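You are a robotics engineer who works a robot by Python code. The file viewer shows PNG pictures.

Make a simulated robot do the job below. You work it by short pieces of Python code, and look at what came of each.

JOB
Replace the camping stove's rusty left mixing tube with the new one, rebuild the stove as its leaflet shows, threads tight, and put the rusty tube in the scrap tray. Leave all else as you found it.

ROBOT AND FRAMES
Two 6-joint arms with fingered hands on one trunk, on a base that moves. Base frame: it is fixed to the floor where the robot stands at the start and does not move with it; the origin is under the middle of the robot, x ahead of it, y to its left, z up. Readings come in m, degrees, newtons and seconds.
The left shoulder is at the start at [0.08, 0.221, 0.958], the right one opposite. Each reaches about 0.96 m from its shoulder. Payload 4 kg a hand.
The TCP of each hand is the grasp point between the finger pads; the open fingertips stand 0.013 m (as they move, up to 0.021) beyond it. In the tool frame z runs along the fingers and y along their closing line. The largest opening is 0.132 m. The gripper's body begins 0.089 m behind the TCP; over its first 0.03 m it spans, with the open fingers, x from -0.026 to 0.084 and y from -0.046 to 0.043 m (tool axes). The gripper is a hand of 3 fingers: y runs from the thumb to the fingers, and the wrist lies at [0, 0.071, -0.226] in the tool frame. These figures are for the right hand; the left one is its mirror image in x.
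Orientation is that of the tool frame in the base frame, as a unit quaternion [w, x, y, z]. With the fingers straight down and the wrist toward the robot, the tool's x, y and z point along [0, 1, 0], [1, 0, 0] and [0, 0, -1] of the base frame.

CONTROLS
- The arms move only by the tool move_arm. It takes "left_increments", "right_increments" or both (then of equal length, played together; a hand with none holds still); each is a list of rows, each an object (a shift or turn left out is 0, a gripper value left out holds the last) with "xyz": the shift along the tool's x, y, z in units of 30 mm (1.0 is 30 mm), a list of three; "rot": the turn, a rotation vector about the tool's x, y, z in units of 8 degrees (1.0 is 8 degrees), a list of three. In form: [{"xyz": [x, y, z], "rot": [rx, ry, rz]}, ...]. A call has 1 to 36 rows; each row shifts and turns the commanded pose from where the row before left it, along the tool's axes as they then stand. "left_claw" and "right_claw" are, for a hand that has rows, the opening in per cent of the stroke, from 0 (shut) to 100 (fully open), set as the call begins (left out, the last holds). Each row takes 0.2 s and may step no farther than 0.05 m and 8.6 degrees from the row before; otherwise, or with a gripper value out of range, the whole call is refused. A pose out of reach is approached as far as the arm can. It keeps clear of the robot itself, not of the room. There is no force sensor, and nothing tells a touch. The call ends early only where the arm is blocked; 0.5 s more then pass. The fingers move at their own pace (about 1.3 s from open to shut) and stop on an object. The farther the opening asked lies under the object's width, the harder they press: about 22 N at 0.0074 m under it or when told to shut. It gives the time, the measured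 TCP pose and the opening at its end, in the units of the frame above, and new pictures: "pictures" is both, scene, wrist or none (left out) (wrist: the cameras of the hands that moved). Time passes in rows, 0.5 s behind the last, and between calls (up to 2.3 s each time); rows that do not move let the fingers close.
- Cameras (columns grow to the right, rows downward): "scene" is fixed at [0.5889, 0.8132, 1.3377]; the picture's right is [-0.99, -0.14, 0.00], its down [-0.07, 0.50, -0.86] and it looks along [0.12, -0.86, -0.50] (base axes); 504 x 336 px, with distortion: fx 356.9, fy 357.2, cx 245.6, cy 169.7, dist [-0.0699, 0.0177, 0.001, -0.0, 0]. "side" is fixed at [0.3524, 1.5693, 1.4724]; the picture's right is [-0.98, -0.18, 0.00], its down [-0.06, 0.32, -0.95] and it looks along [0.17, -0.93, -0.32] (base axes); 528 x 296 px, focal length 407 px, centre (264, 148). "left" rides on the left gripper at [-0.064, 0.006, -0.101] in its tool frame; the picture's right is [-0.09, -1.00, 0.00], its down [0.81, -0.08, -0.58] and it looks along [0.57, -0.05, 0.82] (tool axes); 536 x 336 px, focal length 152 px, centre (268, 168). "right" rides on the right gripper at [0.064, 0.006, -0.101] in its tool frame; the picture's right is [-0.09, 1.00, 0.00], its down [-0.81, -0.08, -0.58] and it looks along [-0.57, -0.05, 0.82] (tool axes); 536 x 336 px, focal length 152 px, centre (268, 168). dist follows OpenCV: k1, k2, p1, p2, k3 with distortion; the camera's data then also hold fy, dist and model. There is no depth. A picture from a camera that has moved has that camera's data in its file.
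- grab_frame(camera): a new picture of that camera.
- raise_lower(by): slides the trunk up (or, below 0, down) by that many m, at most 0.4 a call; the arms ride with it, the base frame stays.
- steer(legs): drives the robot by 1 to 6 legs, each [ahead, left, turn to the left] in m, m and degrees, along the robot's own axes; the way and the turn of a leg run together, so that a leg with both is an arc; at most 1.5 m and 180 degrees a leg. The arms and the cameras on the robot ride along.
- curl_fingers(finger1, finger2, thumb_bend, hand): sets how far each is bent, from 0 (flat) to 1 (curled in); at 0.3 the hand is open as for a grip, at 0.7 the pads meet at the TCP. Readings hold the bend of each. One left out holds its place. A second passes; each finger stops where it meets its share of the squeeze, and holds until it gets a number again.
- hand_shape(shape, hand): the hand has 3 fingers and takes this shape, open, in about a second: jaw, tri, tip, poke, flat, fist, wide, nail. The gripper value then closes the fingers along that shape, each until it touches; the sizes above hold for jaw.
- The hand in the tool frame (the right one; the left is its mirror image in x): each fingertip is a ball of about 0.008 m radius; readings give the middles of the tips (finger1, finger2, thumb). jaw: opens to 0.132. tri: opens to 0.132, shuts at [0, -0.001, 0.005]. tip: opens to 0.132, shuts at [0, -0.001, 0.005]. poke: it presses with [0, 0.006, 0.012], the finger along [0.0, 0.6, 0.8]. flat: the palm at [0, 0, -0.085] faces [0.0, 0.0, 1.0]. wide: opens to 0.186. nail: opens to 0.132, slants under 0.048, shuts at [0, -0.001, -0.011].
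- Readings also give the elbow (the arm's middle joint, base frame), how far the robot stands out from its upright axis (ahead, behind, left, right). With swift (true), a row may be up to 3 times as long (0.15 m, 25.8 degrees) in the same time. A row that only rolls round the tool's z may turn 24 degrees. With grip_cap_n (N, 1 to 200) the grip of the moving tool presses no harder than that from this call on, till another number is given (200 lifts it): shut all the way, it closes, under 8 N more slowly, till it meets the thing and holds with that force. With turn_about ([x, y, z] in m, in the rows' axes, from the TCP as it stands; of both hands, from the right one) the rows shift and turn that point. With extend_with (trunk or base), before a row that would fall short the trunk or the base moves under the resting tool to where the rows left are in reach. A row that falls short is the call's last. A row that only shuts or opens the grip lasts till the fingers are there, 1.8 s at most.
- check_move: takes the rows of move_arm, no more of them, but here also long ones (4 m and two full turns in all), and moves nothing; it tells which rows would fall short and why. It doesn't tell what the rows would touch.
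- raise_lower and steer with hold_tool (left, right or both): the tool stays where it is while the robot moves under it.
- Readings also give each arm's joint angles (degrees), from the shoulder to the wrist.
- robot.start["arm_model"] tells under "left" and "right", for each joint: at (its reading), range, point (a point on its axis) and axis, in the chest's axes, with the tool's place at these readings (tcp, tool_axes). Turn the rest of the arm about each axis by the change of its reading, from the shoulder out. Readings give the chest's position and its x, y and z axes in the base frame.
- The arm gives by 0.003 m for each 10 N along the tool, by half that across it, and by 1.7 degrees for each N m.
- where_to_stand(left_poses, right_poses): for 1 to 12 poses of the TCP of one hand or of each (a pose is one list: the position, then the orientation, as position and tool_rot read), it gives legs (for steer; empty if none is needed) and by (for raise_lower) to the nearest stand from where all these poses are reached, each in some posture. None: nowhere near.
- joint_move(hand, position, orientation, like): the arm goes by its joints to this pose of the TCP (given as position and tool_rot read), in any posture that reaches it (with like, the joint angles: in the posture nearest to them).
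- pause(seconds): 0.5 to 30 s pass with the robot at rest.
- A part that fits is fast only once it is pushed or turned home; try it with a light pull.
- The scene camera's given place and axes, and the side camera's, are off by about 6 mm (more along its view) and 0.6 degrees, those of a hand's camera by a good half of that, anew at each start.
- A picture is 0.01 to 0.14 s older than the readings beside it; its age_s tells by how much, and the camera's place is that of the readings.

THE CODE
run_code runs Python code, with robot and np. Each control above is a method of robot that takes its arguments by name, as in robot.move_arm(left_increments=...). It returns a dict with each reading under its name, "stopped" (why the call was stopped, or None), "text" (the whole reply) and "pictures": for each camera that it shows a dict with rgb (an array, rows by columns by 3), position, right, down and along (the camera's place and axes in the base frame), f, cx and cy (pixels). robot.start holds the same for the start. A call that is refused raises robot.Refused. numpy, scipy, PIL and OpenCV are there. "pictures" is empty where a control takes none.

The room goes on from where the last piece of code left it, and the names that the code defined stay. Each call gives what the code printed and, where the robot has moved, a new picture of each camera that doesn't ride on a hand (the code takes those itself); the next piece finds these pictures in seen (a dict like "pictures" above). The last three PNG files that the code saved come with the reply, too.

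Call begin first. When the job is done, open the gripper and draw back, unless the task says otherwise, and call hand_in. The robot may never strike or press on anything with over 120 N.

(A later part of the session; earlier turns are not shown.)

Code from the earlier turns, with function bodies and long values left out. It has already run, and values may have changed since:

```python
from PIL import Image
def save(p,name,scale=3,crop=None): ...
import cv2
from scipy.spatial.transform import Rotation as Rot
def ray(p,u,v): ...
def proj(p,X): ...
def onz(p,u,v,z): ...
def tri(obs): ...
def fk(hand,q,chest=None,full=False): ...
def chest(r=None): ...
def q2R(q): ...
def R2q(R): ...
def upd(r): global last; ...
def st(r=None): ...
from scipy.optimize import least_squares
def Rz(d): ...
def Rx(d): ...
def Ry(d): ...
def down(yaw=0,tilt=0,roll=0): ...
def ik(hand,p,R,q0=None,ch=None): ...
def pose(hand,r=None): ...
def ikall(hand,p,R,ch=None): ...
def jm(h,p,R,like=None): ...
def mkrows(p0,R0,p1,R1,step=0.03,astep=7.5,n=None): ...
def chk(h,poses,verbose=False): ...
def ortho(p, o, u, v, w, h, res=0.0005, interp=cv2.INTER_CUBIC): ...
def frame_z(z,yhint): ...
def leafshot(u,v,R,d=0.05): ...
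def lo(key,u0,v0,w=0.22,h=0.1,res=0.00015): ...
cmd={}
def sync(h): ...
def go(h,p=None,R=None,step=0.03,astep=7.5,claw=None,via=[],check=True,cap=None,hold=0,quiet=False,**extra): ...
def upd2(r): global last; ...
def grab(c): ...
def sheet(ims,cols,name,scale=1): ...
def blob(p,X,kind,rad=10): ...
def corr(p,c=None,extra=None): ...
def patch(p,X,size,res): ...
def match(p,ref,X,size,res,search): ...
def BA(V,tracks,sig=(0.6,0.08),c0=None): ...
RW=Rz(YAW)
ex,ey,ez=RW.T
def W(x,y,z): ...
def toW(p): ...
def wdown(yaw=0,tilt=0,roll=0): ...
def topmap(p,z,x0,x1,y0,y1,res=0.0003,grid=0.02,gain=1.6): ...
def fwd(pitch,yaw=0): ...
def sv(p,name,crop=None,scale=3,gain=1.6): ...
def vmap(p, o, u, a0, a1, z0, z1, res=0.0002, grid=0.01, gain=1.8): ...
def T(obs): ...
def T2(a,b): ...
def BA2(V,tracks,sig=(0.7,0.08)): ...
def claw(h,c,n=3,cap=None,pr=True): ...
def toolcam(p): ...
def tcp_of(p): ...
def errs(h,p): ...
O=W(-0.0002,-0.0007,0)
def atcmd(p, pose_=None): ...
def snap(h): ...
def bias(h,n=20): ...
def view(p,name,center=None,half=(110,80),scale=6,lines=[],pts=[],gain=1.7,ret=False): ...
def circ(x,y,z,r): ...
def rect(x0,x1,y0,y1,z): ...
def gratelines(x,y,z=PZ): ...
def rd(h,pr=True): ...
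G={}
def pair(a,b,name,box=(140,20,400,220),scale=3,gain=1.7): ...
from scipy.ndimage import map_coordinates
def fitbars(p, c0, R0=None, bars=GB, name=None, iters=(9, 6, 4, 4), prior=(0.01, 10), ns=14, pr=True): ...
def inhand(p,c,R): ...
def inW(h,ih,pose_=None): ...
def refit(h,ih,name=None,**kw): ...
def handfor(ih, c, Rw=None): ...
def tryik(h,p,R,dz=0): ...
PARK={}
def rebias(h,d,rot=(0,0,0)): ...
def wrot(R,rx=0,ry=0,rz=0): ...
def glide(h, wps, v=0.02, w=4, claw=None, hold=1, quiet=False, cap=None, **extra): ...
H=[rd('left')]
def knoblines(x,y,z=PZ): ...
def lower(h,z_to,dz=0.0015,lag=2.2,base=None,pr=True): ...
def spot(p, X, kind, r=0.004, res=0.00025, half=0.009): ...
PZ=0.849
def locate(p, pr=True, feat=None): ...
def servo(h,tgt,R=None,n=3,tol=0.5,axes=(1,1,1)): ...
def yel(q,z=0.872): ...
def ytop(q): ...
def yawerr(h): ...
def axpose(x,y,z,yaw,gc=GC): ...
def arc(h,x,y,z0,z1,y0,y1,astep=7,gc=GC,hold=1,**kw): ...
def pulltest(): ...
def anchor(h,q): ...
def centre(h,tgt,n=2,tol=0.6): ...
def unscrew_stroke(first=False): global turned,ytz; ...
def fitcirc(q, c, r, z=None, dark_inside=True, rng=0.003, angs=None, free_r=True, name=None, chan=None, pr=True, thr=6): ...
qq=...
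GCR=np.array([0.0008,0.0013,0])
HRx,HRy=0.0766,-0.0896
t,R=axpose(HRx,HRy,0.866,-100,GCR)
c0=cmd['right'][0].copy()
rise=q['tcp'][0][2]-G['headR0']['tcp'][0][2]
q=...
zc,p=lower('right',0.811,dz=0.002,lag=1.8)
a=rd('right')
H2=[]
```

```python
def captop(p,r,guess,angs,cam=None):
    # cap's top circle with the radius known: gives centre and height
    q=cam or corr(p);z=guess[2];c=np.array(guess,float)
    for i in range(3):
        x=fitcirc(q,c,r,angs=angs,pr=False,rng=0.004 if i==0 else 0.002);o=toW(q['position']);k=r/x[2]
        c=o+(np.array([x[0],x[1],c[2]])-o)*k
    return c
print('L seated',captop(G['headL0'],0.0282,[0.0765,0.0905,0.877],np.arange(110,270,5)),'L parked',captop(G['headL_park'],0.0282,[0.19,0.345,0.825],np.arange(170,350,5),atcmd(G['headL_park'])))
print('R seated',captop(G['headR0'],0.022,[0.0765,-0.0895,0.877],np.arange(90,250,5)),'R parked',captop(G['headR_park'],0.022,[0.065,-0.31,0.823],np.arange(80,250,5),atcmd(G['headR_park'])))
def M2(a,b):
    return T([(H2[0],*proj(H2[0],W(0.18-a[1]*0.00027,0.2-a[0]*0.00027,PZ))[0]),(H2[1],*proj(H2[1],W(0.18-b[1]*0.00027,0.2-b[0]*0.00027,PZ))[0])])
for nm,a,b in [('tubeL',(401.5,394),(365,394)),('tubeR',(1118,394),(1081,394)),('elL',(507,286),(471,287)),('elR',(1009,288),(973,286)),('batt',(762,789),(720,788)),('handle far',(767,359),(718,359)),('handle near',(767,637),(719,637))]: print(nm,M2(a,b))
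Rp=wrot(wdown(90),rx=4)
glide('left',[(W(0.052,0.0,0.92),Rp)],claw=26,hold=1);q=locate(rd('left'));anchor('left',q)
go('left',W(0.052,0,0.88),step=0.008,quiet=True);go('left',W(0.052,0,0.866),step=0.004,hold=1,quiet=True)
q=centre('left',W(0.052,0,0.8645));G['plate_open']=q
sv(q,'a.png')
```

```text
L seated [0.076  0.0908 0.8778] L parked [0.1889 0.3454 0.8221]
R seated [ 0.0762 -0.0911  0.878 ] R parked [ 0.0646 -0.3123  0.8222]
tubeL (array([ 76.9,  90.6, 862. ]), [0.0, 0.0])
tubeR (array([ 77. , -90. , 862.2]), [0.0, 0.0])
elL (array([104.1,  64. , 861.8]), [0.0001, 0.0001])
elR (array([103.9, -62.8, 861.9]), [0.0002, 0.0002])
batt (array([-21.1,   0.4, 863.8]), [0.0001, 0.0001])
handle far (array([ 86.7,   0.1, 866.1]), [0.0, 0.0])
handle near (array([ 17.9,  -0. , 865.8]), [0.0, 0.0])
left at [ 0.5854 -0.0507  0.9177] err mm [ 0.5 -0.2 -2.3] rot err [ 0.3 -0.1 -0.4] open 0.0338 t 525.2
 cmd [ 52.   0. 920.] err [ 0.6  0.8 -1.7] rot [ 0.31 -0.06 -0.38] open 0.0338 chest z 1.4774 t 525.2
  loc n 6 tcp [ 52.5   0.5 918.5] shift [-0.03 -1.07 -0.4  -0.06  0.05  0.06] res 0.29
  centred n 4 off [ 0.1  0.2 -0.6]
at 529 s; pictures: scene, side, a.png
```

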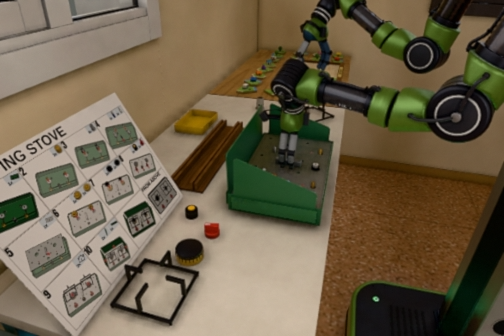

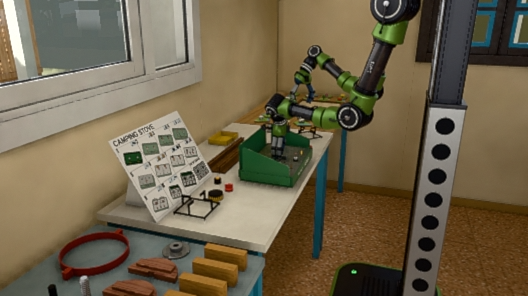

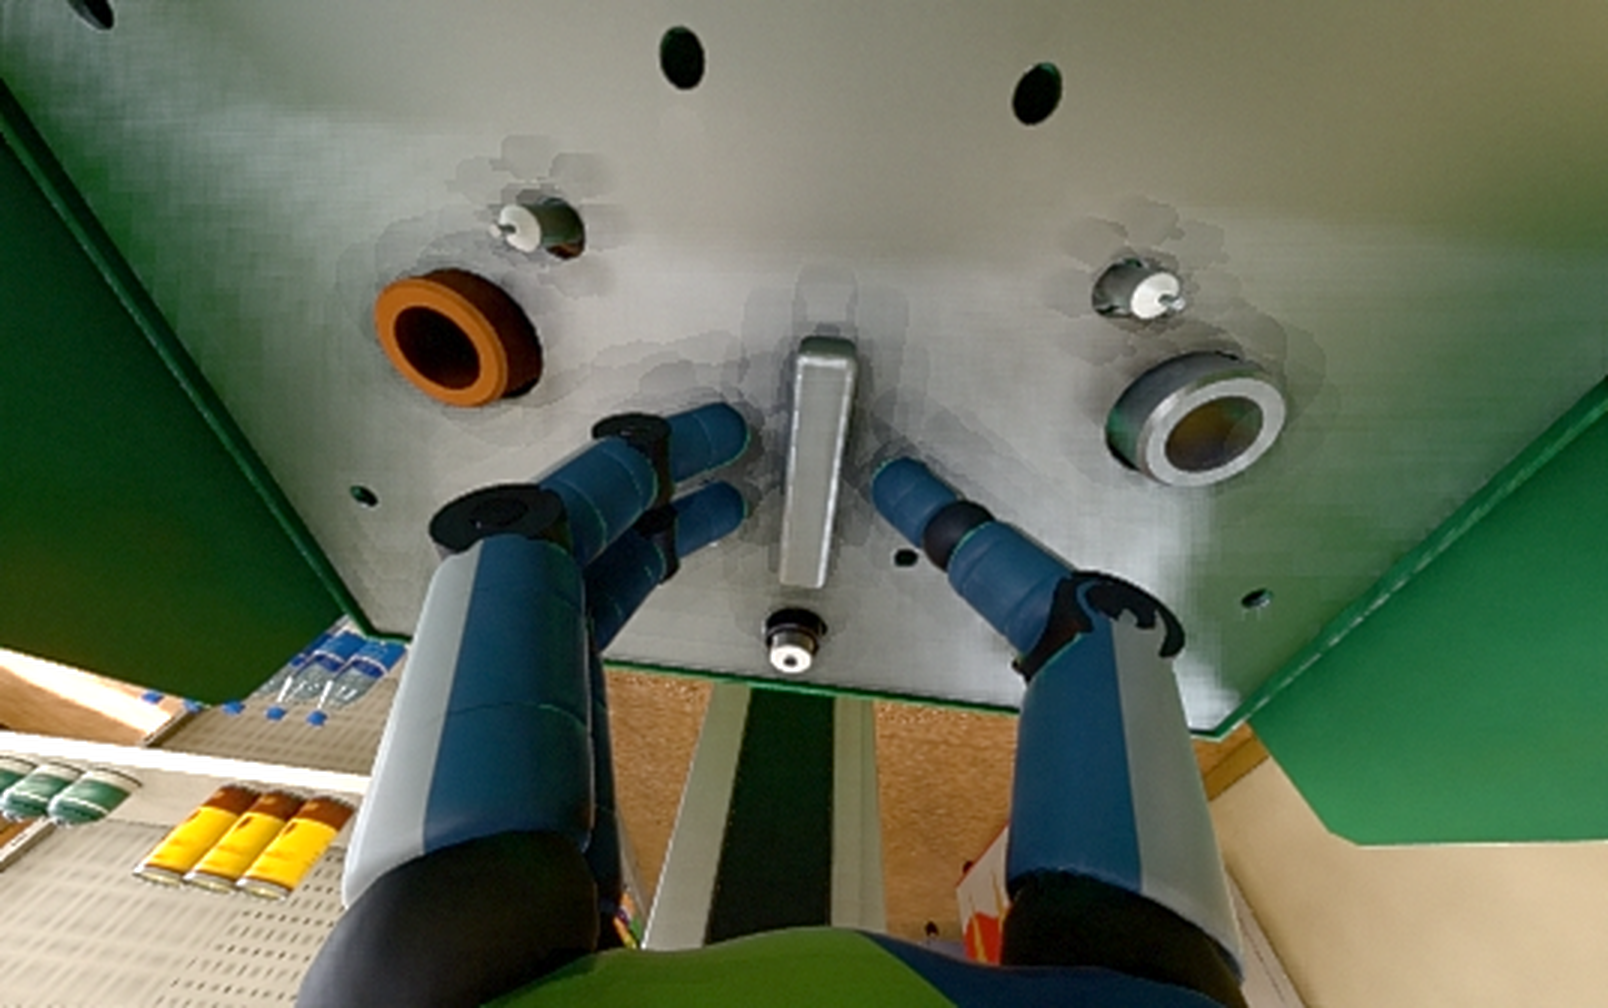

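```python
def spot2(q,X,half=0.008,res=0.00025,sign=None):
    im=ortho(q,np.array(X)-half*ex-half*ey,ey,ex,2*half+res/2,2*half+res/2,res,cv2.INTER_LINEAR).astype(float)
    if (im.sum(2)==0).mean()>0.1: return None
    yy,xx=np.mgrid[:im.shape[0],:im.shape[1]];rr=np.hypot(yy*res-half,xx*res-half)
    ring=rr>half*0.85;A_=np.stack([np.ones(ring.sum()),xx[ring],yy[ring]],1);co=np.linalg.lstsq(A_,im[ring],rcond=None)[0]
    d=np.linalg.norm(im-np.stack([np.ones_like(xx),xx,yy],-1)@co,axis=2)
    if np.percentile(d[ring],90)>22: return None
    d=cv2.GaussianBlur(d,(0,0),1.5);mx=np.percentile(d,92)
    if mx<18: return None
    m=(d>mx*0.5).astype(np.uint8);m=cv2.morphologyEx(m,cv2.MORPH_CLOSE,np.ones((7,7),np.uint8));n,lab,stt,cen=cv2.connectedComponentsWithStats(m)
    k=1+np.argmax(stt[1:,4]);a=stt[k,4]*res*res
    if not 2e-5<a<8e-5: return None
    return proj(q,np.array(X)+(cen[k][1]*res-half)*ex+(cen[k][0]*res-half)*ey)[0]
HOLES=[(x,y) for x in(0.019,0.133) for y in(0.147,0.033,-0.033,-0.147)]
def camM(q): return np.stack([q['right'],q['down'],q['along']],1)
def withcam(p,pos,M):
    q=dict(p);q['position']=pos;q['right'],q['down'],q['along']=M.T;q['corr']=True;return q
PC=W(0.052,0,PZ)
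def platecam(p,q0,pts=None,pr=True):
    # camera pose against the plate (as if the plate lay at home), from the start guess q0
    pts=pts or [W(x,y,PZ) for x,y in HOLES];q=withcam(p,q0['position'],camM(q0))
    def cam(x):
        dR=Rot.from_rotvec(RW@np.radians(x[3:])).as_matrix();return withcam(p,PC+dR@(q0['position']-PC)+RW@x[:3]/1000,dR@camM(q0))
    x=np.zeros(6)
    for half in(0.011,0.008):
        obs=[(X,spot2(q,X,half) if half<0.01 else (spot2(q,X,0.008) if spot2(q,X,0.008) is not None else spot2(q,X,half))) for X in pts];obs=[o for o in obs if o[1] is not None]
        if len(obs)<2: print('  few holes',len(obs));break
        X=np.array([o[0] for o in obs]);U=np.array([o[1] for o in obs])
        s=least_squares(lambda x:np.r_[((proj(cam(x),X)-U)/0.25).ravel(),x[:3]/1.5,x[3:]/2.0],x,loss='soft_l1');x=s.x;q=cam(x)
    q['n']=len(obs)
    if pr and len(obs)>=2: print('  holes',len(obs),'res',np.abs(s.fun[:-6]*0.25).max().round(2))
    return q
def plate_inhand(p,qp):
    # plate's centre and turn in the tool frame
    c=toolcam(p);Mr=camM(c)@camM(qp).T
    return c['position']+Mr@(PC-qp['position']),Mr@RW
def show(h,ih,pose_=None,tag='part'):
    c,R=inW(h,ih,pose_);print('  ',tag,(c*1000).round(1),'rot',np.degrees(Rot.from_matrix(R).as_rotvec()).round(2));return c,R
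def avgpose(p):
    t,R=tcp_of(p);t2,R2=p['read'];return (t+t2)/2,Rot.from_matrix(np.array([R,R2])).mean().as_matrix()
q0=G['plate_open'];REFH=[]
for x,y in HOLES:
    uv=spot2(q0,W(x,y,PZ))
    if uv is not None: REFH.append(onz(q0,*uv,PZ));print((x,y),(toW(REFH[-1])*1000).round(1))
claw('left',0,3);p=rd('left');qp=platecam(p,q0,REFH);G['plate0']=qp;ihp=plate_inhand(p,qp);show('left',ihp,avgpose(p))
c0=cmd['left'][0].copy()
for dz in(0.002,0.004):
    go('left',c0+[0,0,dz],hold=1,quiet=True);p=rd('left');qp=platecam(p,qp,REFH);ihp=plate_inhand(p,qp);show('left',ihp,avgpose(p));print((p['tips']*1000).round(1).tolist())
sv(p,'a.png')
```

```text
(0.019, 0.147) [ 19.1 146.9 849. ]
(0.019, -0.147) [  18.7 -146.9  849. ]
(0.133, -0.033) [133. -33. 849.]
left claw 0 open 0.0124 tips [[-12.8, 13.1, 4.8], [11.9, 13.6, 4.8], [-0.4, -11.7, 3.2]] bend [0.67, 0.68, 0.66] t 531.0
 cmd [ 51.9  -0.2 865.1] err [ 0.4  0.2 -2. ] rot [ 0.35 -0.06 -0.36] open 0.0124 chest z 1.4774 t 531.0
  holes 3 res 0.02
   part [ 52.6   0.4 848.5] rot [ 0.05  0.73 -0.08]
 cmd [ 51.9  -0.2 867.1] err [ 0.4  0.3 -3.9] rot [ 0.43 -0.09 -0.43] open 0.012 chest z 1.4774 t 531.5
  holes 3 res 0.0
   part [ 52.5   0.5 848.5] rot [ 0.07  0.47 -0.11]
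[[-12.8, 13.1, 4.8], [11.9, 13.6, 4.8], [-0.7, -12.5, 2.6]]
 cmd [ 51.9  -0.2 869.1] err [-1.   0.1 -4.4] rot [ 0.37 -0.07 -0.42] open 0.012 chest z 1.4773 t 532.1
  holes 3 res 0.01
   part [ 51.4   0.2 849.7] rot [ 0.03  0.26 -0.12]
[[-12.8, 13.1, 4.8], [11.9, 13.6, 4.8], [-0.7, -12.5, 2.6]]
at 532 s; pictures: scene, side, a.png
```

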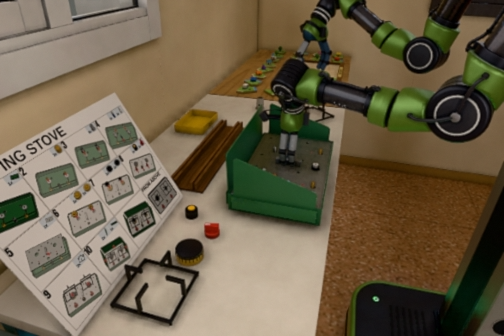

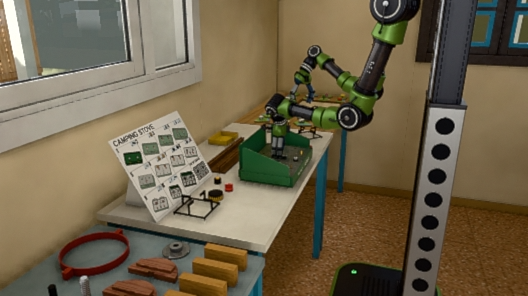

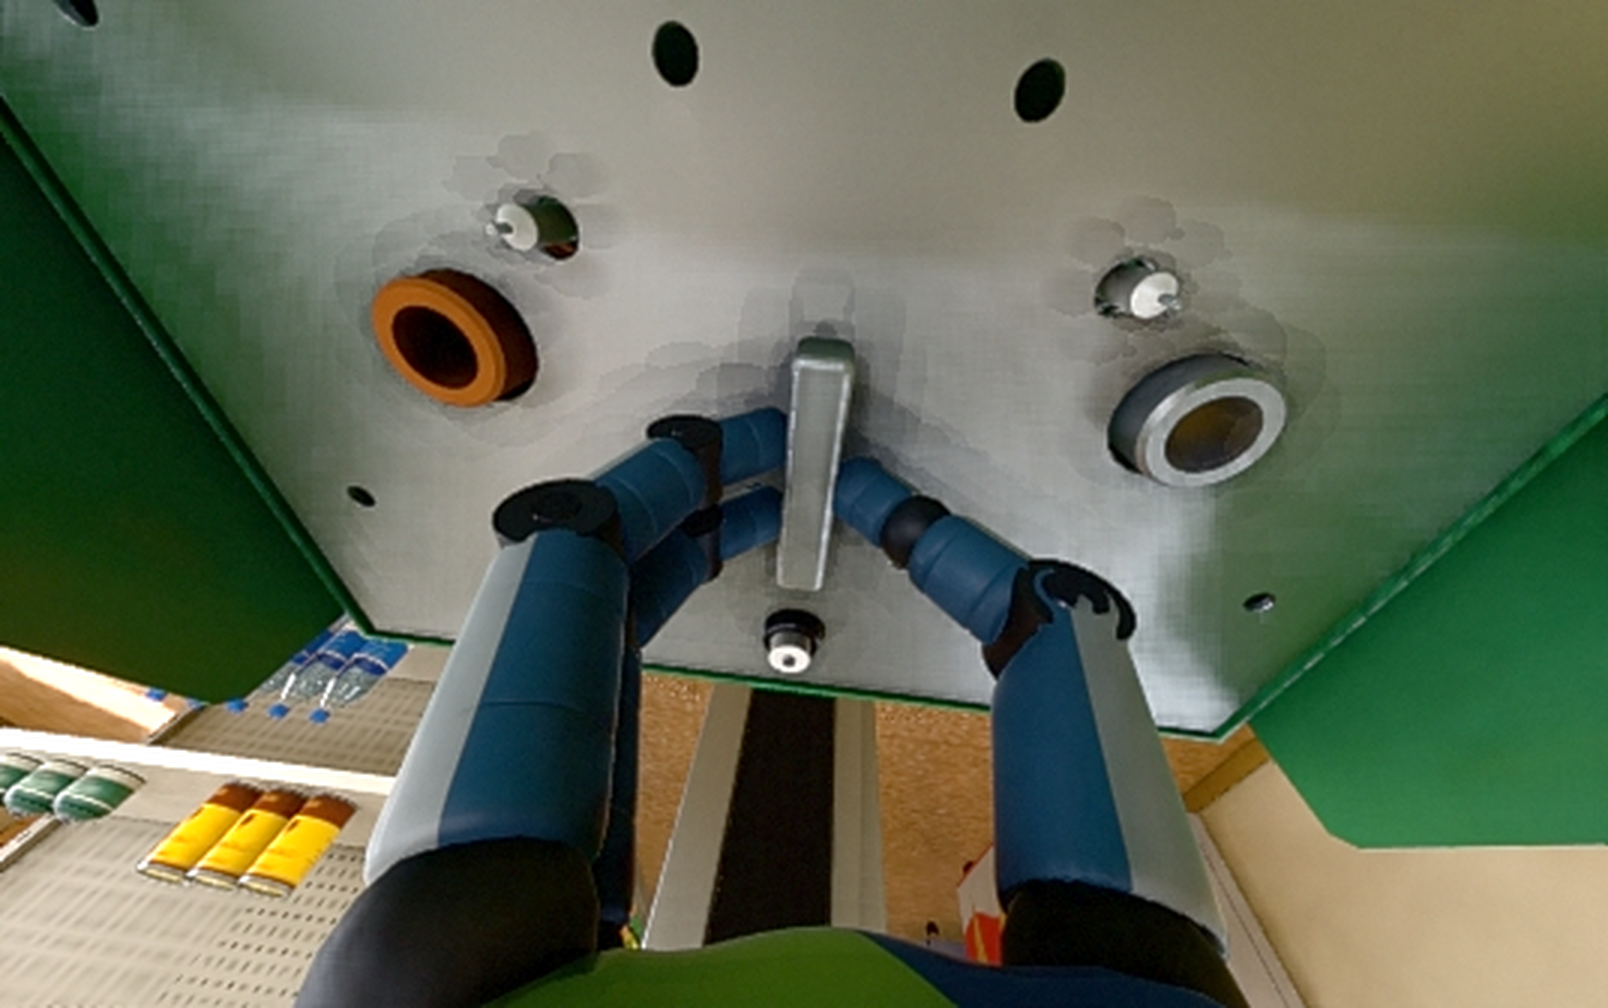

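```python
def spot2(q,X,half=0.008,res=0.00025,sign=None):
    im=ortho(q,np.array(X)-half*ex-half*ey,ey,ex,2*half+res/2,2*half+res/2,res,cv2.INTER_LINEAR).astype(float)
    yy,xx=np.mgrid[:im.shape[0],:im.shape[1]];rr=np.hypot(yy*res-half,xx*res-half)
    uv=proj(q,(np.array(X)+(yy*res-half)[...,None]*ex+(xx*res-half)[...,None]*ey).reshape(-1,3)).reshape(yy.shape+(2,))
    ok=(uv[...,0]>1)&(uv[...,1]>1)&(uv[...,0]<535)&(uv[...,1]<335)
    if ok.mean()<0.55: return None
    ring=(rr>half*0.85)&ok;A_=np.stack([np.ones(ring.sum()),xx[ring],yy[ring]],1);co=np.linalg.lstsq(A_,im[ring],rcond=None)[0]
    d=np.linalg.norm(im-np.stack([np.ones_like(xx),xx,yy],-1)@co,axis=2)*ok
    if np.percentile(d[ring],90)>22: return None
    d=cv2.GaussianBlur(d,(0,0),1.5);mx=np.percentile(d,92)
    if mx<18: return None
    m=(d>mx*0.5).astype(np.uint8);m=cv2.morphologyEx(m,cv2.MORPH_CLOSE,np.ones((7,7),np.uint8));n,lab,stt,cen=cv2.connectedComponentsWithStats(m)
    k=1+np.argmax(stt[1:,4]);a=stt[k,4]*res*res
    if not 2e-5<a<8e-5 or (cv2.dilate((lab==k).astype(np.uint8),np.ones((5,5),np.uint8))*~ok).any(): return None
    return proj(q,np.array(X)+(cen[k][1]*res-half)*ex+(cen[k][0]*res-half)*ey)[0]
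REFH=None;PS=[]
def ptrack(name=None):
    global qp,ihp
    p=rd('left');qp=platecam(p,qp);ihp=plate_inhand(p,qp);c,R=show('left',ihp,avgpose(p));PS.append((p,qp,c,R))
    if name: sv(p,name)
    return p
for dz in(0.007,0.011,0.016,0.022):
    go('left',c0+[0,0,dz],step=0.002,hold=1,quiet=True);p=ptrack('a.png' if dz==0.011 else 'b.png' if dz==0.022 else None)
```

```text
cmd [ 51.9  -0.2 872.1] err [-0.4 -1.3 -4.6] rot [ 0.32 -0.08 -0.3 ] open 0.012 chest z 1.4773 t 532.8
  holes 4 res 0.15
   part [ 51.8  -0.9 852.9] rot [-0.66 -1.03  0.07]
 cmd [ 51.9  -0.2 876.1] err [ 0.3 -0.2 -4.1] rot [ 0.29  0.   -0.36] open 0.012 chest z 1.4773 t 533.6
  holes 4 res 0.09
   part [ 52.2   0.1 857.4] rot [-0.76  0.03 -0.06]
 cmd [ 51.9  -0.2 881.1] err [ 0.3 -1.2 -2.2] rot [ 0.31  0.04 -0.28] open 0.0124 chest z 1.4773 t 534.7
  holes 4 res 0.13
   part [ 52.1  -0.8 864.3] rot [-0.36 -0.3  -0.33]
 cmd [ 51.9  -0.2 887.1] err [ 1.1 -0.6 -1.5] rot [ 0.28  0.01 -0.31] open 0.0124 chest z 1.4773 t 535.7
  holes 4 res 0.24
   part [ 52.9  -0.3 870.8] rot [-0.17 -0.44 -0.45]
at 536 s; pictures: scene, side, a.png, b.png
```

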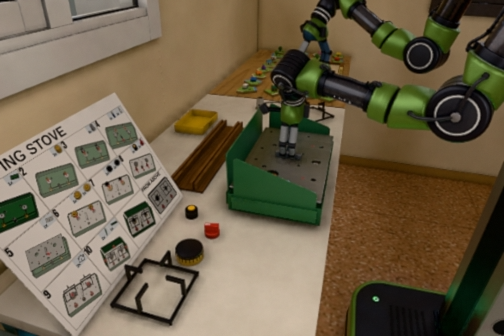

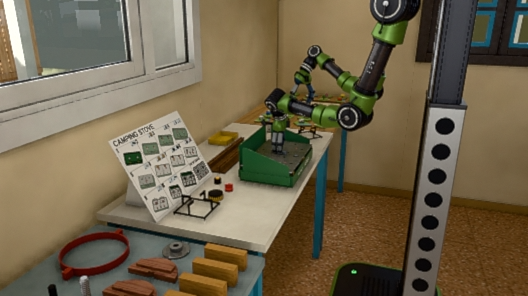

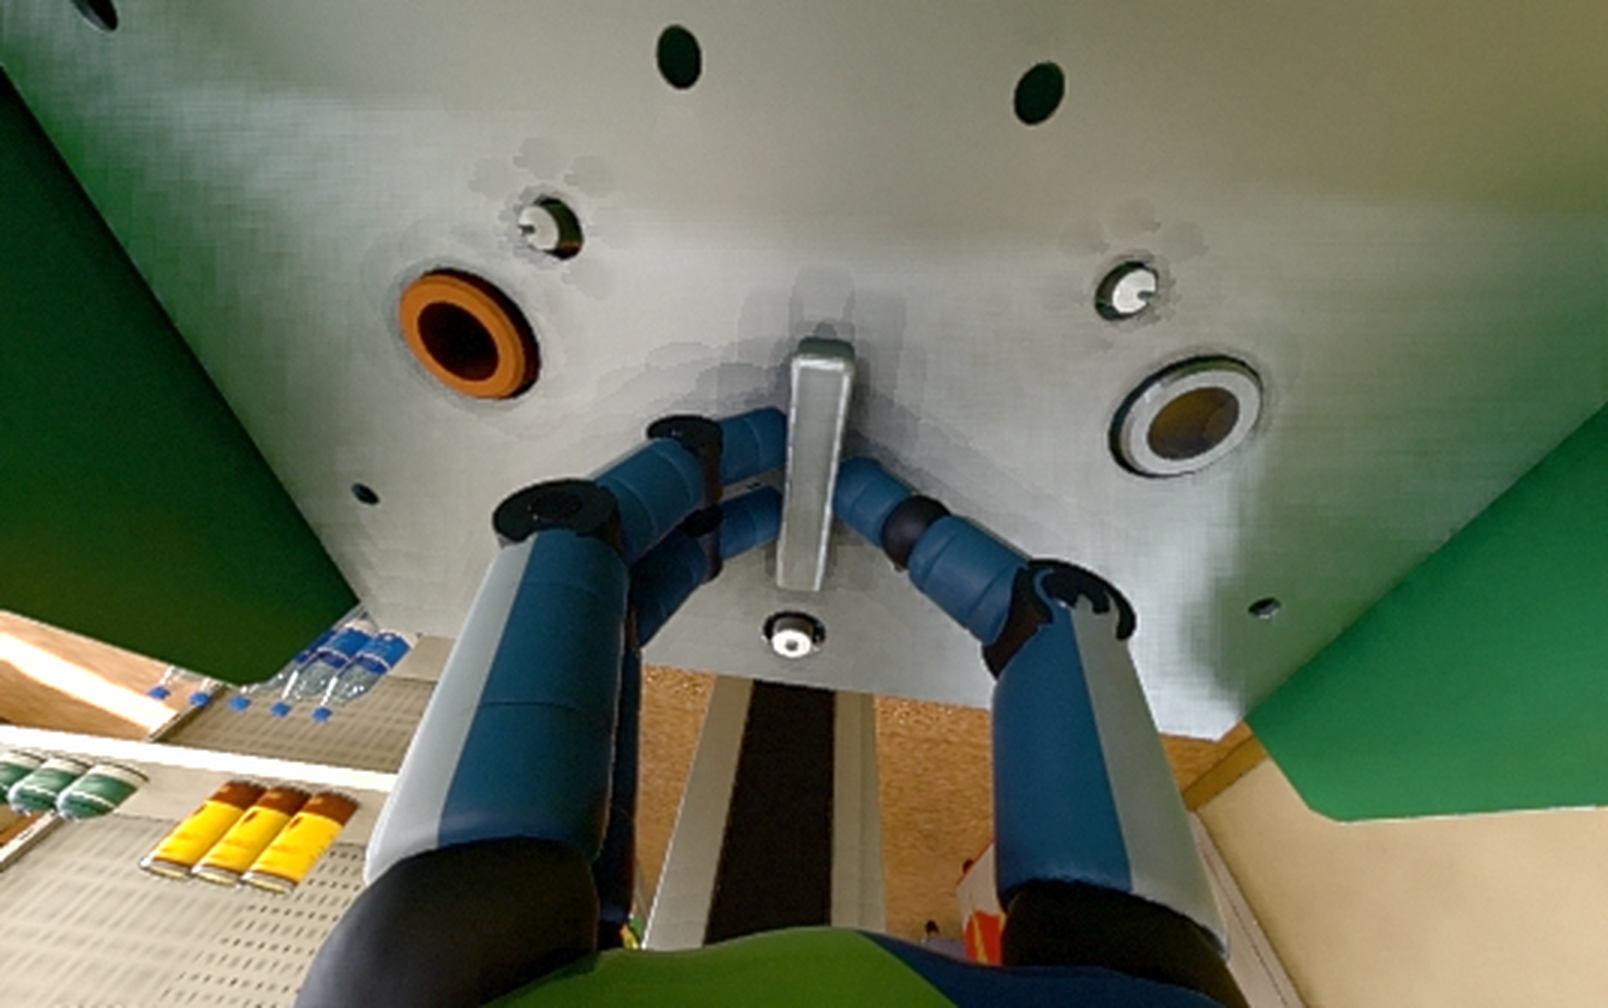

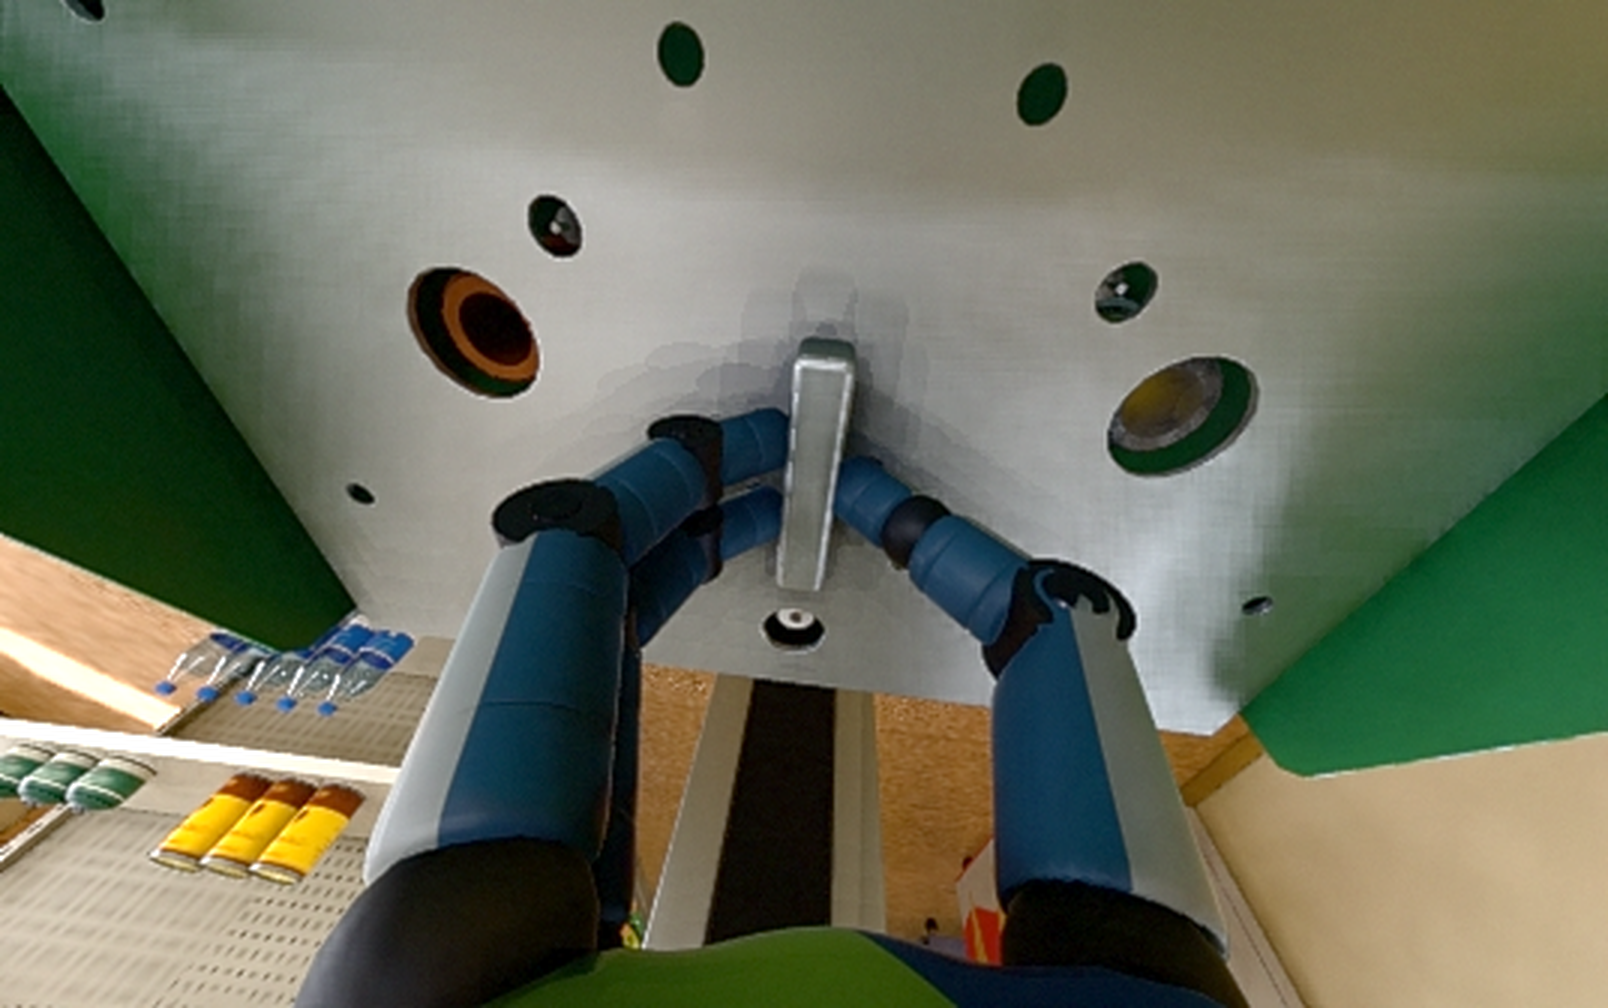

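```python
go('left',c0+[0,0,0.030],step=0.003,hold=1,quiet=True);ptrack()
go('left',c0+RW@[-0.003,-0.003,0.045],step=0.004,hold=1,quiet=True);ptrack()
glide('left',[(c0+RW@[-0.006,-0.004,0.085],None)],v=0.008);ptrack()
glide('left',[(c0+RW@[-0.008,-0.004,0.125],None)],v=0.008);ptrack('a.png')
for dz in(0,0.05):
  for c in([0.03,0.2,0.975],[0.02,0.41,0.975],[0.02,0.40,0.89],[0.02,0.395,0.802]):
    print(dz,c,[tryik('left',*handfor(ihp,c,Rz(a)),dz) for a in(0,15,25)])
```

```text
cmd [ 51.9  -0.2 895.1] err [ 0.7 -1.  -2. ] rot [ 0.3   0.02 -0.33] open 0.0124 chest z 1.4773 t 536.6
  holes 4 res 0.14
   part [ 52.5  -0.6 878.3] rot [-0.15 -0.39 -0.48]
 cmd [ 48.9  -3.2 910.1] err [ 0.7 -1.5 -1.6] rot [ 0.29  0.01 -0.34] open 0.0124 chest z 1.4773 t 537.8
  holes 4 res 0.1
   part [ 49.6  -4.1 893.8] rot [-0.25 -0.18 -0.41]
left at [ 0.5791 -0.0557  0.9495] err mm [ 0.8 -1.9 -0.6] rot err [ 0.3  0.  -0.3] open 0.0109 t 540.0
 cmd [ 45.9  -4.2 950.1] err [ 1.1 -2.  -1.2] rot [ 0.34  0.04 -0.3 ] open 0.0109 chest z 1.4773 t 540.0
  holes 2 res 0.01
   part [ 47.1  -4.6 934.2] rot [ 0.41 -0.17 -0.58]
left at [ 0.5772 -0.0538  0.9879] err mm [ 0.9 -0.2 -2.2] rot err [ 0.3  0.  -0.3] open 0.0109 t 542.2
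 cmd [ 43.9  -4.2 990.1] err [ 0.5 -0.7 -2.7] rot [ 0.32  0.06 -0.32] open 0.0109 chest z 1.4773 t 542.2
  holes 2 res 0.0
   part [ 44.5  -3.3 972.8] rot [ 0.42 -0.15 -0.61]
0 [0.03, 0.2, 0.975] [([5.0, 5.0, 0.0, 110.0, 40.0, -113.0, 102.0], 0.0), ([5.0, 3.0, 0.0, 112.0, 37.0, -105.0, 113.0], 0.0), ([5.0, 2.0, 0.0, 114.0, 34.0, -100.0, 121.0], 0.0)]
0 [0.02, 0.41, 0.975] [([33.0, 7.0, 0.0, 107.0, 36.0, -115.0, 78.0], 0.247), ([33.0, 10.0, 0.0, 104.0, 39.0, -115.0, 90.0], 0.091), ([34.0, 11.0, 0.0, 102.0, 40.0, -114.0, 98.0], 0.0)]
0 [0.02, 0.4, 0.89] [([31.0, 11.0, 0.0, 88.0, 34.0, -115.0, 69.0], 0.017), ([32.0, 9.0, 0.0, 90.0, 36.0, -108.0, 82.0], 0.0), ([32.0, 8.0, 0.0, 92.0, 37.0, -103.0, 90.0], 0.0)]
0 [0.02, 0.395, 0.802] [([31.0, 12.0, 0.0, 72.0, 31.0, -103.0, 61.0], 0.0), ([32.0, 10.0, 0.0, 75.0, 34.0, -96.0, 74.0], 0.0), ([32.0, 9.0, 0.0, 77.0, 36.0, -90.0, 82.0], 0.0)]
0.05 [0.03, 0.2, 0.975] [([5.0, 4.0, 0.0, 103.0, 38.0, -107.0, 96.0], 0.0), ([5.0, 1.0, 0.0, 106.0, 36.0, -99.0, 108.0], 0.0), ([5.0, 0.0, 0.0, 107.0, 34.0, -93.0, 116.0], 0.0)]
0.05 [0.02, 0.41, 0.975] [([32.0, 9.0, 0.0, 96.0, 34.0, -115.0, 72.0], 0.121), ([33.0, 11.0, 0.0, 94.0, 37.0, -113.0, 84.0], 0.0), ([34.0, 10.0, 0.0, 96.0, 38.0, -108.0, 93.0], 0.0)]
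0.05 [0.02, 0.4, 0.89] [([31.0, 12.0, 0.0, 79.0, 32.0, -109.0, 64.0], 0.0), ([32.0, 10.0, 0.0, 82.0, 35.0, -101.0, 77.0], 0.0), ([32.0, 8.0, 0.0, 84.0, 36.0, -96.0, 85.0], 0.0)]
0.05 [0.02, 0.395, 0.802] [([31.0, 15.0, 0.0, 59.0, 30.0, -94.0, 56.0], 0.0), ([32.0, 13.0, 0.0, 63.0, 34.0, -88.0, 68.0], 0.0), ([32.0, 11.0, 0.0, 65.0, 36.0, -83.0, 76.0], 0.0)]
at 542 s; pictures: scene, side, a.png
```

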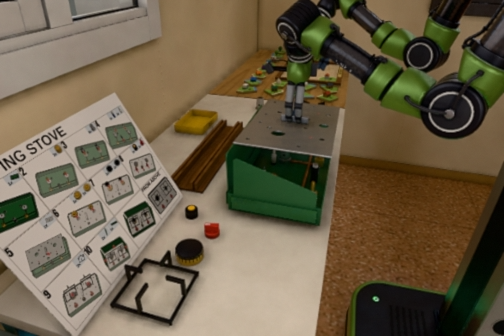

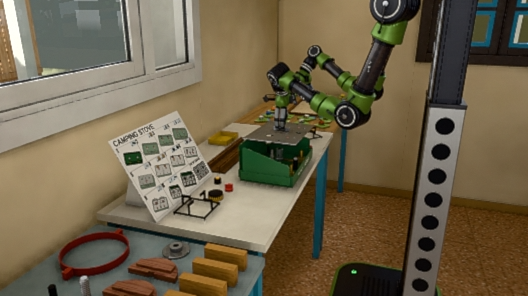

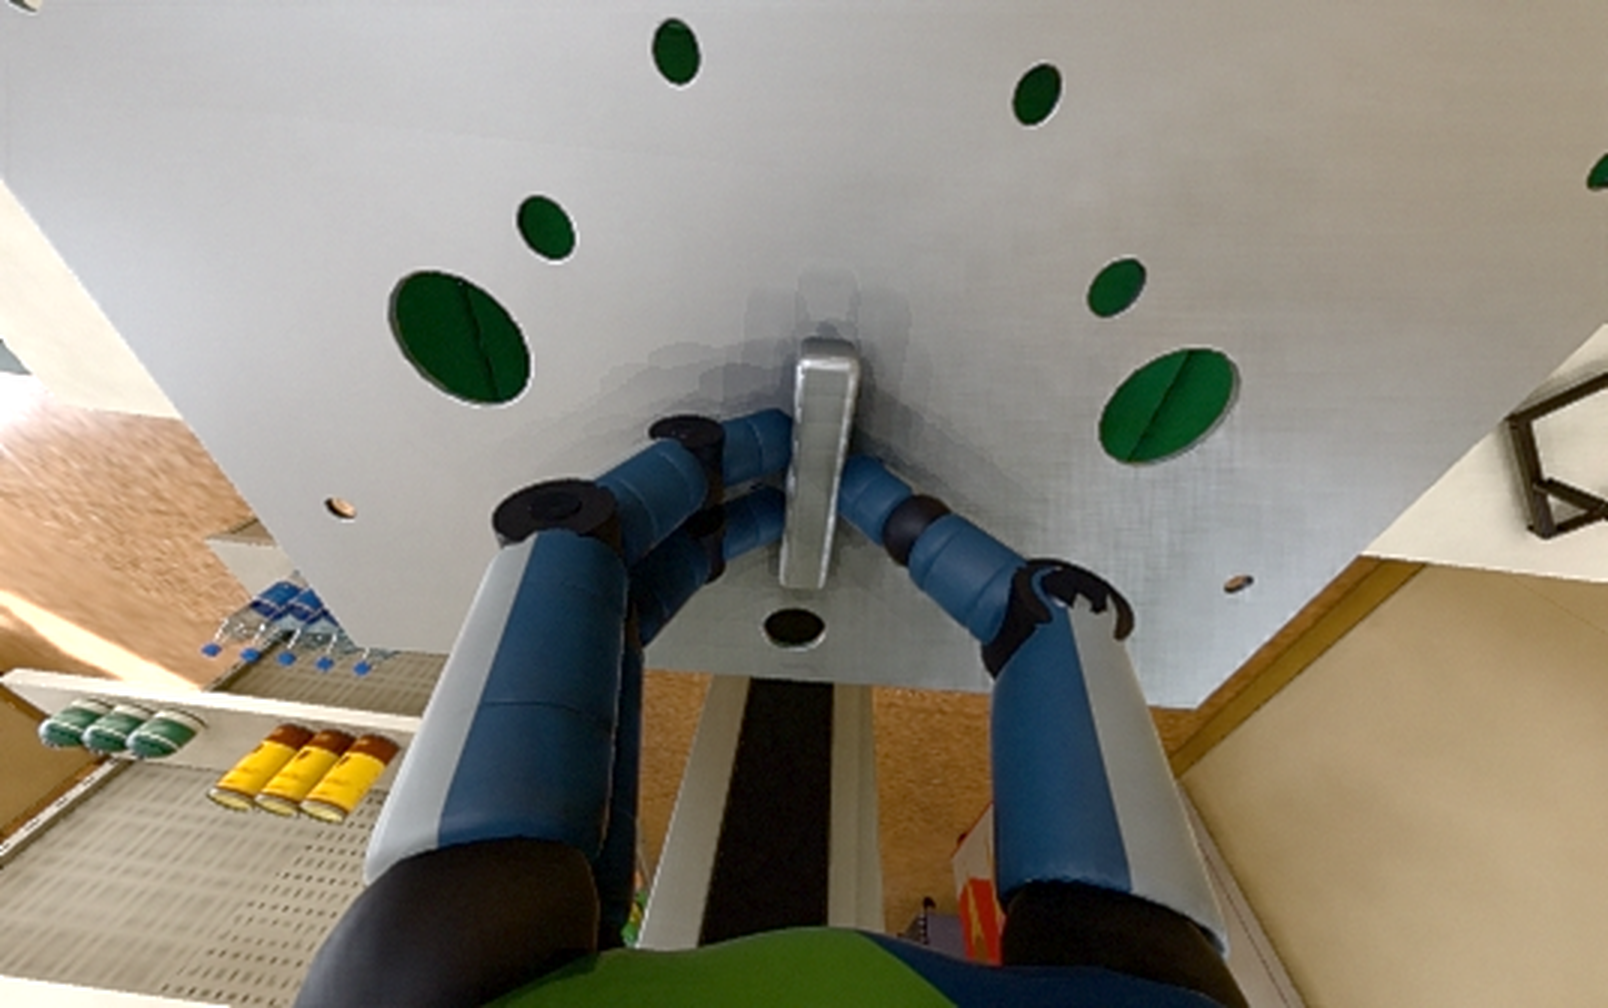

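```python
def edgeobs(q,Xs,Ns,rng,thr=6):
    # for W-space model points Xs with in-plane normals Ns: nearest strong colour edge along the normal
    im=q.setdefault('_f',None)
    if im is None: im=q['_f']=cv2.GaussianBlur(np.sqrt(q['rgb'].astype(np.float32)*255),(0,0),0.6)
    Ts=np.cross(Ns,ez);uv=proj(q,Xs);t=proj(q,Xs+Ts*1e-4)-uv;t/=np.linalg.norm(t,axis=1)[:,None];n=np.stack([-t[:,1],t[:,0]],1)
    s=np.arange(-rng-1,rng+1.01,0.25);pp=uv[:,None]+s[None,:,None]*n[:,None]
    ok=(pp[...,0].min(1)>1)&(pp[...,0].max(1)<535)&(pp[...,1].min(1)>1)&(pp[...,1].max(1)<335)
    I=np.stack([map_coordinates(im[...,k],[pp[...,1]-.5,pp[...,0]-.5],order=1,mode='nearest') for k in range(3)],-1)
    d=np.linalg.norm(I[:,8:]-I[:,:-8],axis=2);ss=s[4:-4];i=np.argmax(d*(1-0.3*(ss/rng)**2),1);mx=d[np.arange(len(d)),i]
    ok&=(mx>thr)&(i>0)&(i<len(ss)-1)
    ii=np.clip(i,1,len(ss)-2);a,b,c=[d[np.arange(len(d)),ii+k] for k in(-1,0,1)];off=np.clip(0.5*(a-c)/np.minimum(a-2*b+c,-1e-6),-1,1)*0.25
    return ok,uv+(ss[i]+off)[:,None]*n,n
def ring(x,y,z,r,n,camW=None,side=0):
    a=np.linspace(0,2*np.pi,n,endpoint=False);N=np.stack([np.cos(a),np.sin(a),0*a],1);X=np.array([x,y,z])+r*N
    if camW is not None and side:
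        v=camW[:2]-[x,y];k=(N[:,:2]@v)/np.linalg.norm(v)*side>-0.35;X,N=X[k],N[k]
    return O+X@RW.T,N@RW.T
def line(a,b,z,n):
    a=np.array(a);b=np.array(b);t=np.linspace(0.03,0.97,n)[:,None];X=np.c_[a+t*(b-a),np.full(n,z)];d=(b-a)/np.linalg.norm(b-a)
    return O+X@RW.T,np.tile(RW@[-d[1],d[0],0],(n,1))
PL=dict(x0=-0.0545,x1=0.158,y=0.176,rt=0.016,re=0.0058,rb=0.0105)
def platemodel(q):
    cw=toW(q['position']);m=[]
    for s in(1,-1):
        m+=[line((PL['x0'],s*PL['y']),(PL['x1'],s*PL['y']),PZ,24),ring(0.076,s*0.09,PZ,PL['rt'],36,cw,1),ring(0.103,s*0.063,PZ,PL['re'],14,cw,1)]
    m+=[line((PL['x0'],-PL['y']),(PL['x0'],PL['y']),PZ,50),ring(-0.0212,0,PZ,PL['rb'],20,cw,1)]+[ring(x,y,PZ,0.004,10,cw,1) for x,y in HOLES]
    return np.vstack([a for a,b in m]),np.vstack([b for a,b in m])
def fingermask(p):
    im=p['rgb'].astype(float);m=((im[...,2]>im[...,0]*1.25+4)&(im[...,2]>im[...,1]*1.02)).astype(np.uint8)
    m[:125]=0;m=cv2.morphologyEx(m,cv2.MORPH_OPEN,np.ones((3,3),np.uint8));return cv2.dilate(m,np.ones((9,9),np.uint8))>0
FM=np.zeros((336,536),np.uint8)
cv2.fillPoly(FM,[np.array([(265,132),(263,180),(217,220),(205,336),(105,336),(140,180),(165,155),(215,133)]),np.array([(277,148),(320,162),(380,185),(425,336),(325,336),(325,225),(277,175)])],1)
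def platecam(p,q0,rngs=(10,5,3,2),name=None,pr=True):
    q=withcam(p,q0['position'],camM(q0));q.pop('_f',None);X0,N0=platemodel(q)
    def cam(x):
        dR=Rot.from_rotvec(RW@np.radians(x[3:])).as_matrix();return withcam(q,PC+dR@(q0['position']-PC)+RW@x[:3]/1000,dR@camM(q0))
    x=np.zeros(6);edgeobs(q,X0[:1],N0[:1],2)
    for rg in rngs:
        ok,U,n=edgeobs(cam(x),X0,N0,rg,12);ui=np.clip(U.astype(int),0,[535,335]);ok&=FM[ui[:,1],ui[:,0]]==0
        X,U,n=X0[ok],U[ok],n[ok]
        s=least_squares(lambda x:np.r_[((proj(cam(x),X)-U)*n).sum(1)/max(0.3,rg/6),x[:3]/3,x[3:]/4.0],x,loss='cauchy');x=s.x
    q=cam(x);r=s.fun[:-6]*max(0.3,rg/6)
    if pr: print('  edges',len(r),'inl',int((np.abs(r)<0.5).sum()),'med',np.median(np.abs(r)).round(2))
    if name:
        im=np.array(Image.fromarray((255*np.clip(p['rgb']/255*1.5,0,1)**0.8).astype(np.uint8)).resize((1608,1008),Image.LANCZOS))
        for u in proj(q,X0): cv2.circle(im,(int(u[0]*3),int(u[1]*3)),2,(0,255,255),-1)
        for u in U: cv2.circle(im,(int(u[0]*3),int(u[1]*3)),1,(255,0,255),-1)
        Image.fromarray(im).save(name)
    return q
for k,(p_,qp_,c_,R_) in enumerate(PS):
    qq=platecam(p_,PS[max(0,min(k,5))][1] if k<6 else qq,name='a.png' if k==len(PS)-1 else None);show('left',plate_inhand(p_,qq),avgpose(p_))
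qp=qq;ihp=plate_inhand(p_,qp)
Image.fromarray(topmap(qp,PZ,-0.07,0.16,-0.2,0.2,0.00027)).save('b.png')
```

```text
edges 155 inl 114 med 0.31
   part [ 51.9  -0.8 852.7] rot [-0.68 -0.93  0.03]
  edges 158 inl 134 med 0.24
   part [ 52.2   0.3 857.2] rot [-0.78  0.17 -0.09]
  edges 157 inl 122 med 0.28
   part [ 52.3  -0.8 864.2] rot [-0.38 -0.03 -0.23]
  edges 158 inl 143 med 0.2
   part [ 53.   -0.3 870.8] rot [-0.22 -0.18 -0.37]
  edges 158 inl 141 med 0.2
   part [ 52.6  -0.7 878.4] rot [-0.19 -0.14 -0.41]
  edges 158 inl 146 med 0.17
   part [ 49.6  -4.1 893.8] rot [-0.25 -0.15 -0.45]
  edges 155 inl 143 med 0.19
   part [ 47.1  -5.5 933.7] rot [ 2.83 -0.45 -0.17]
  edges 154 inl 140 med 0.18
   part [ 44.5  -4.2 972.3] rot [ 3.04 -0.44 -0.24]
at 542 s; pictures: a.png, b.png
```

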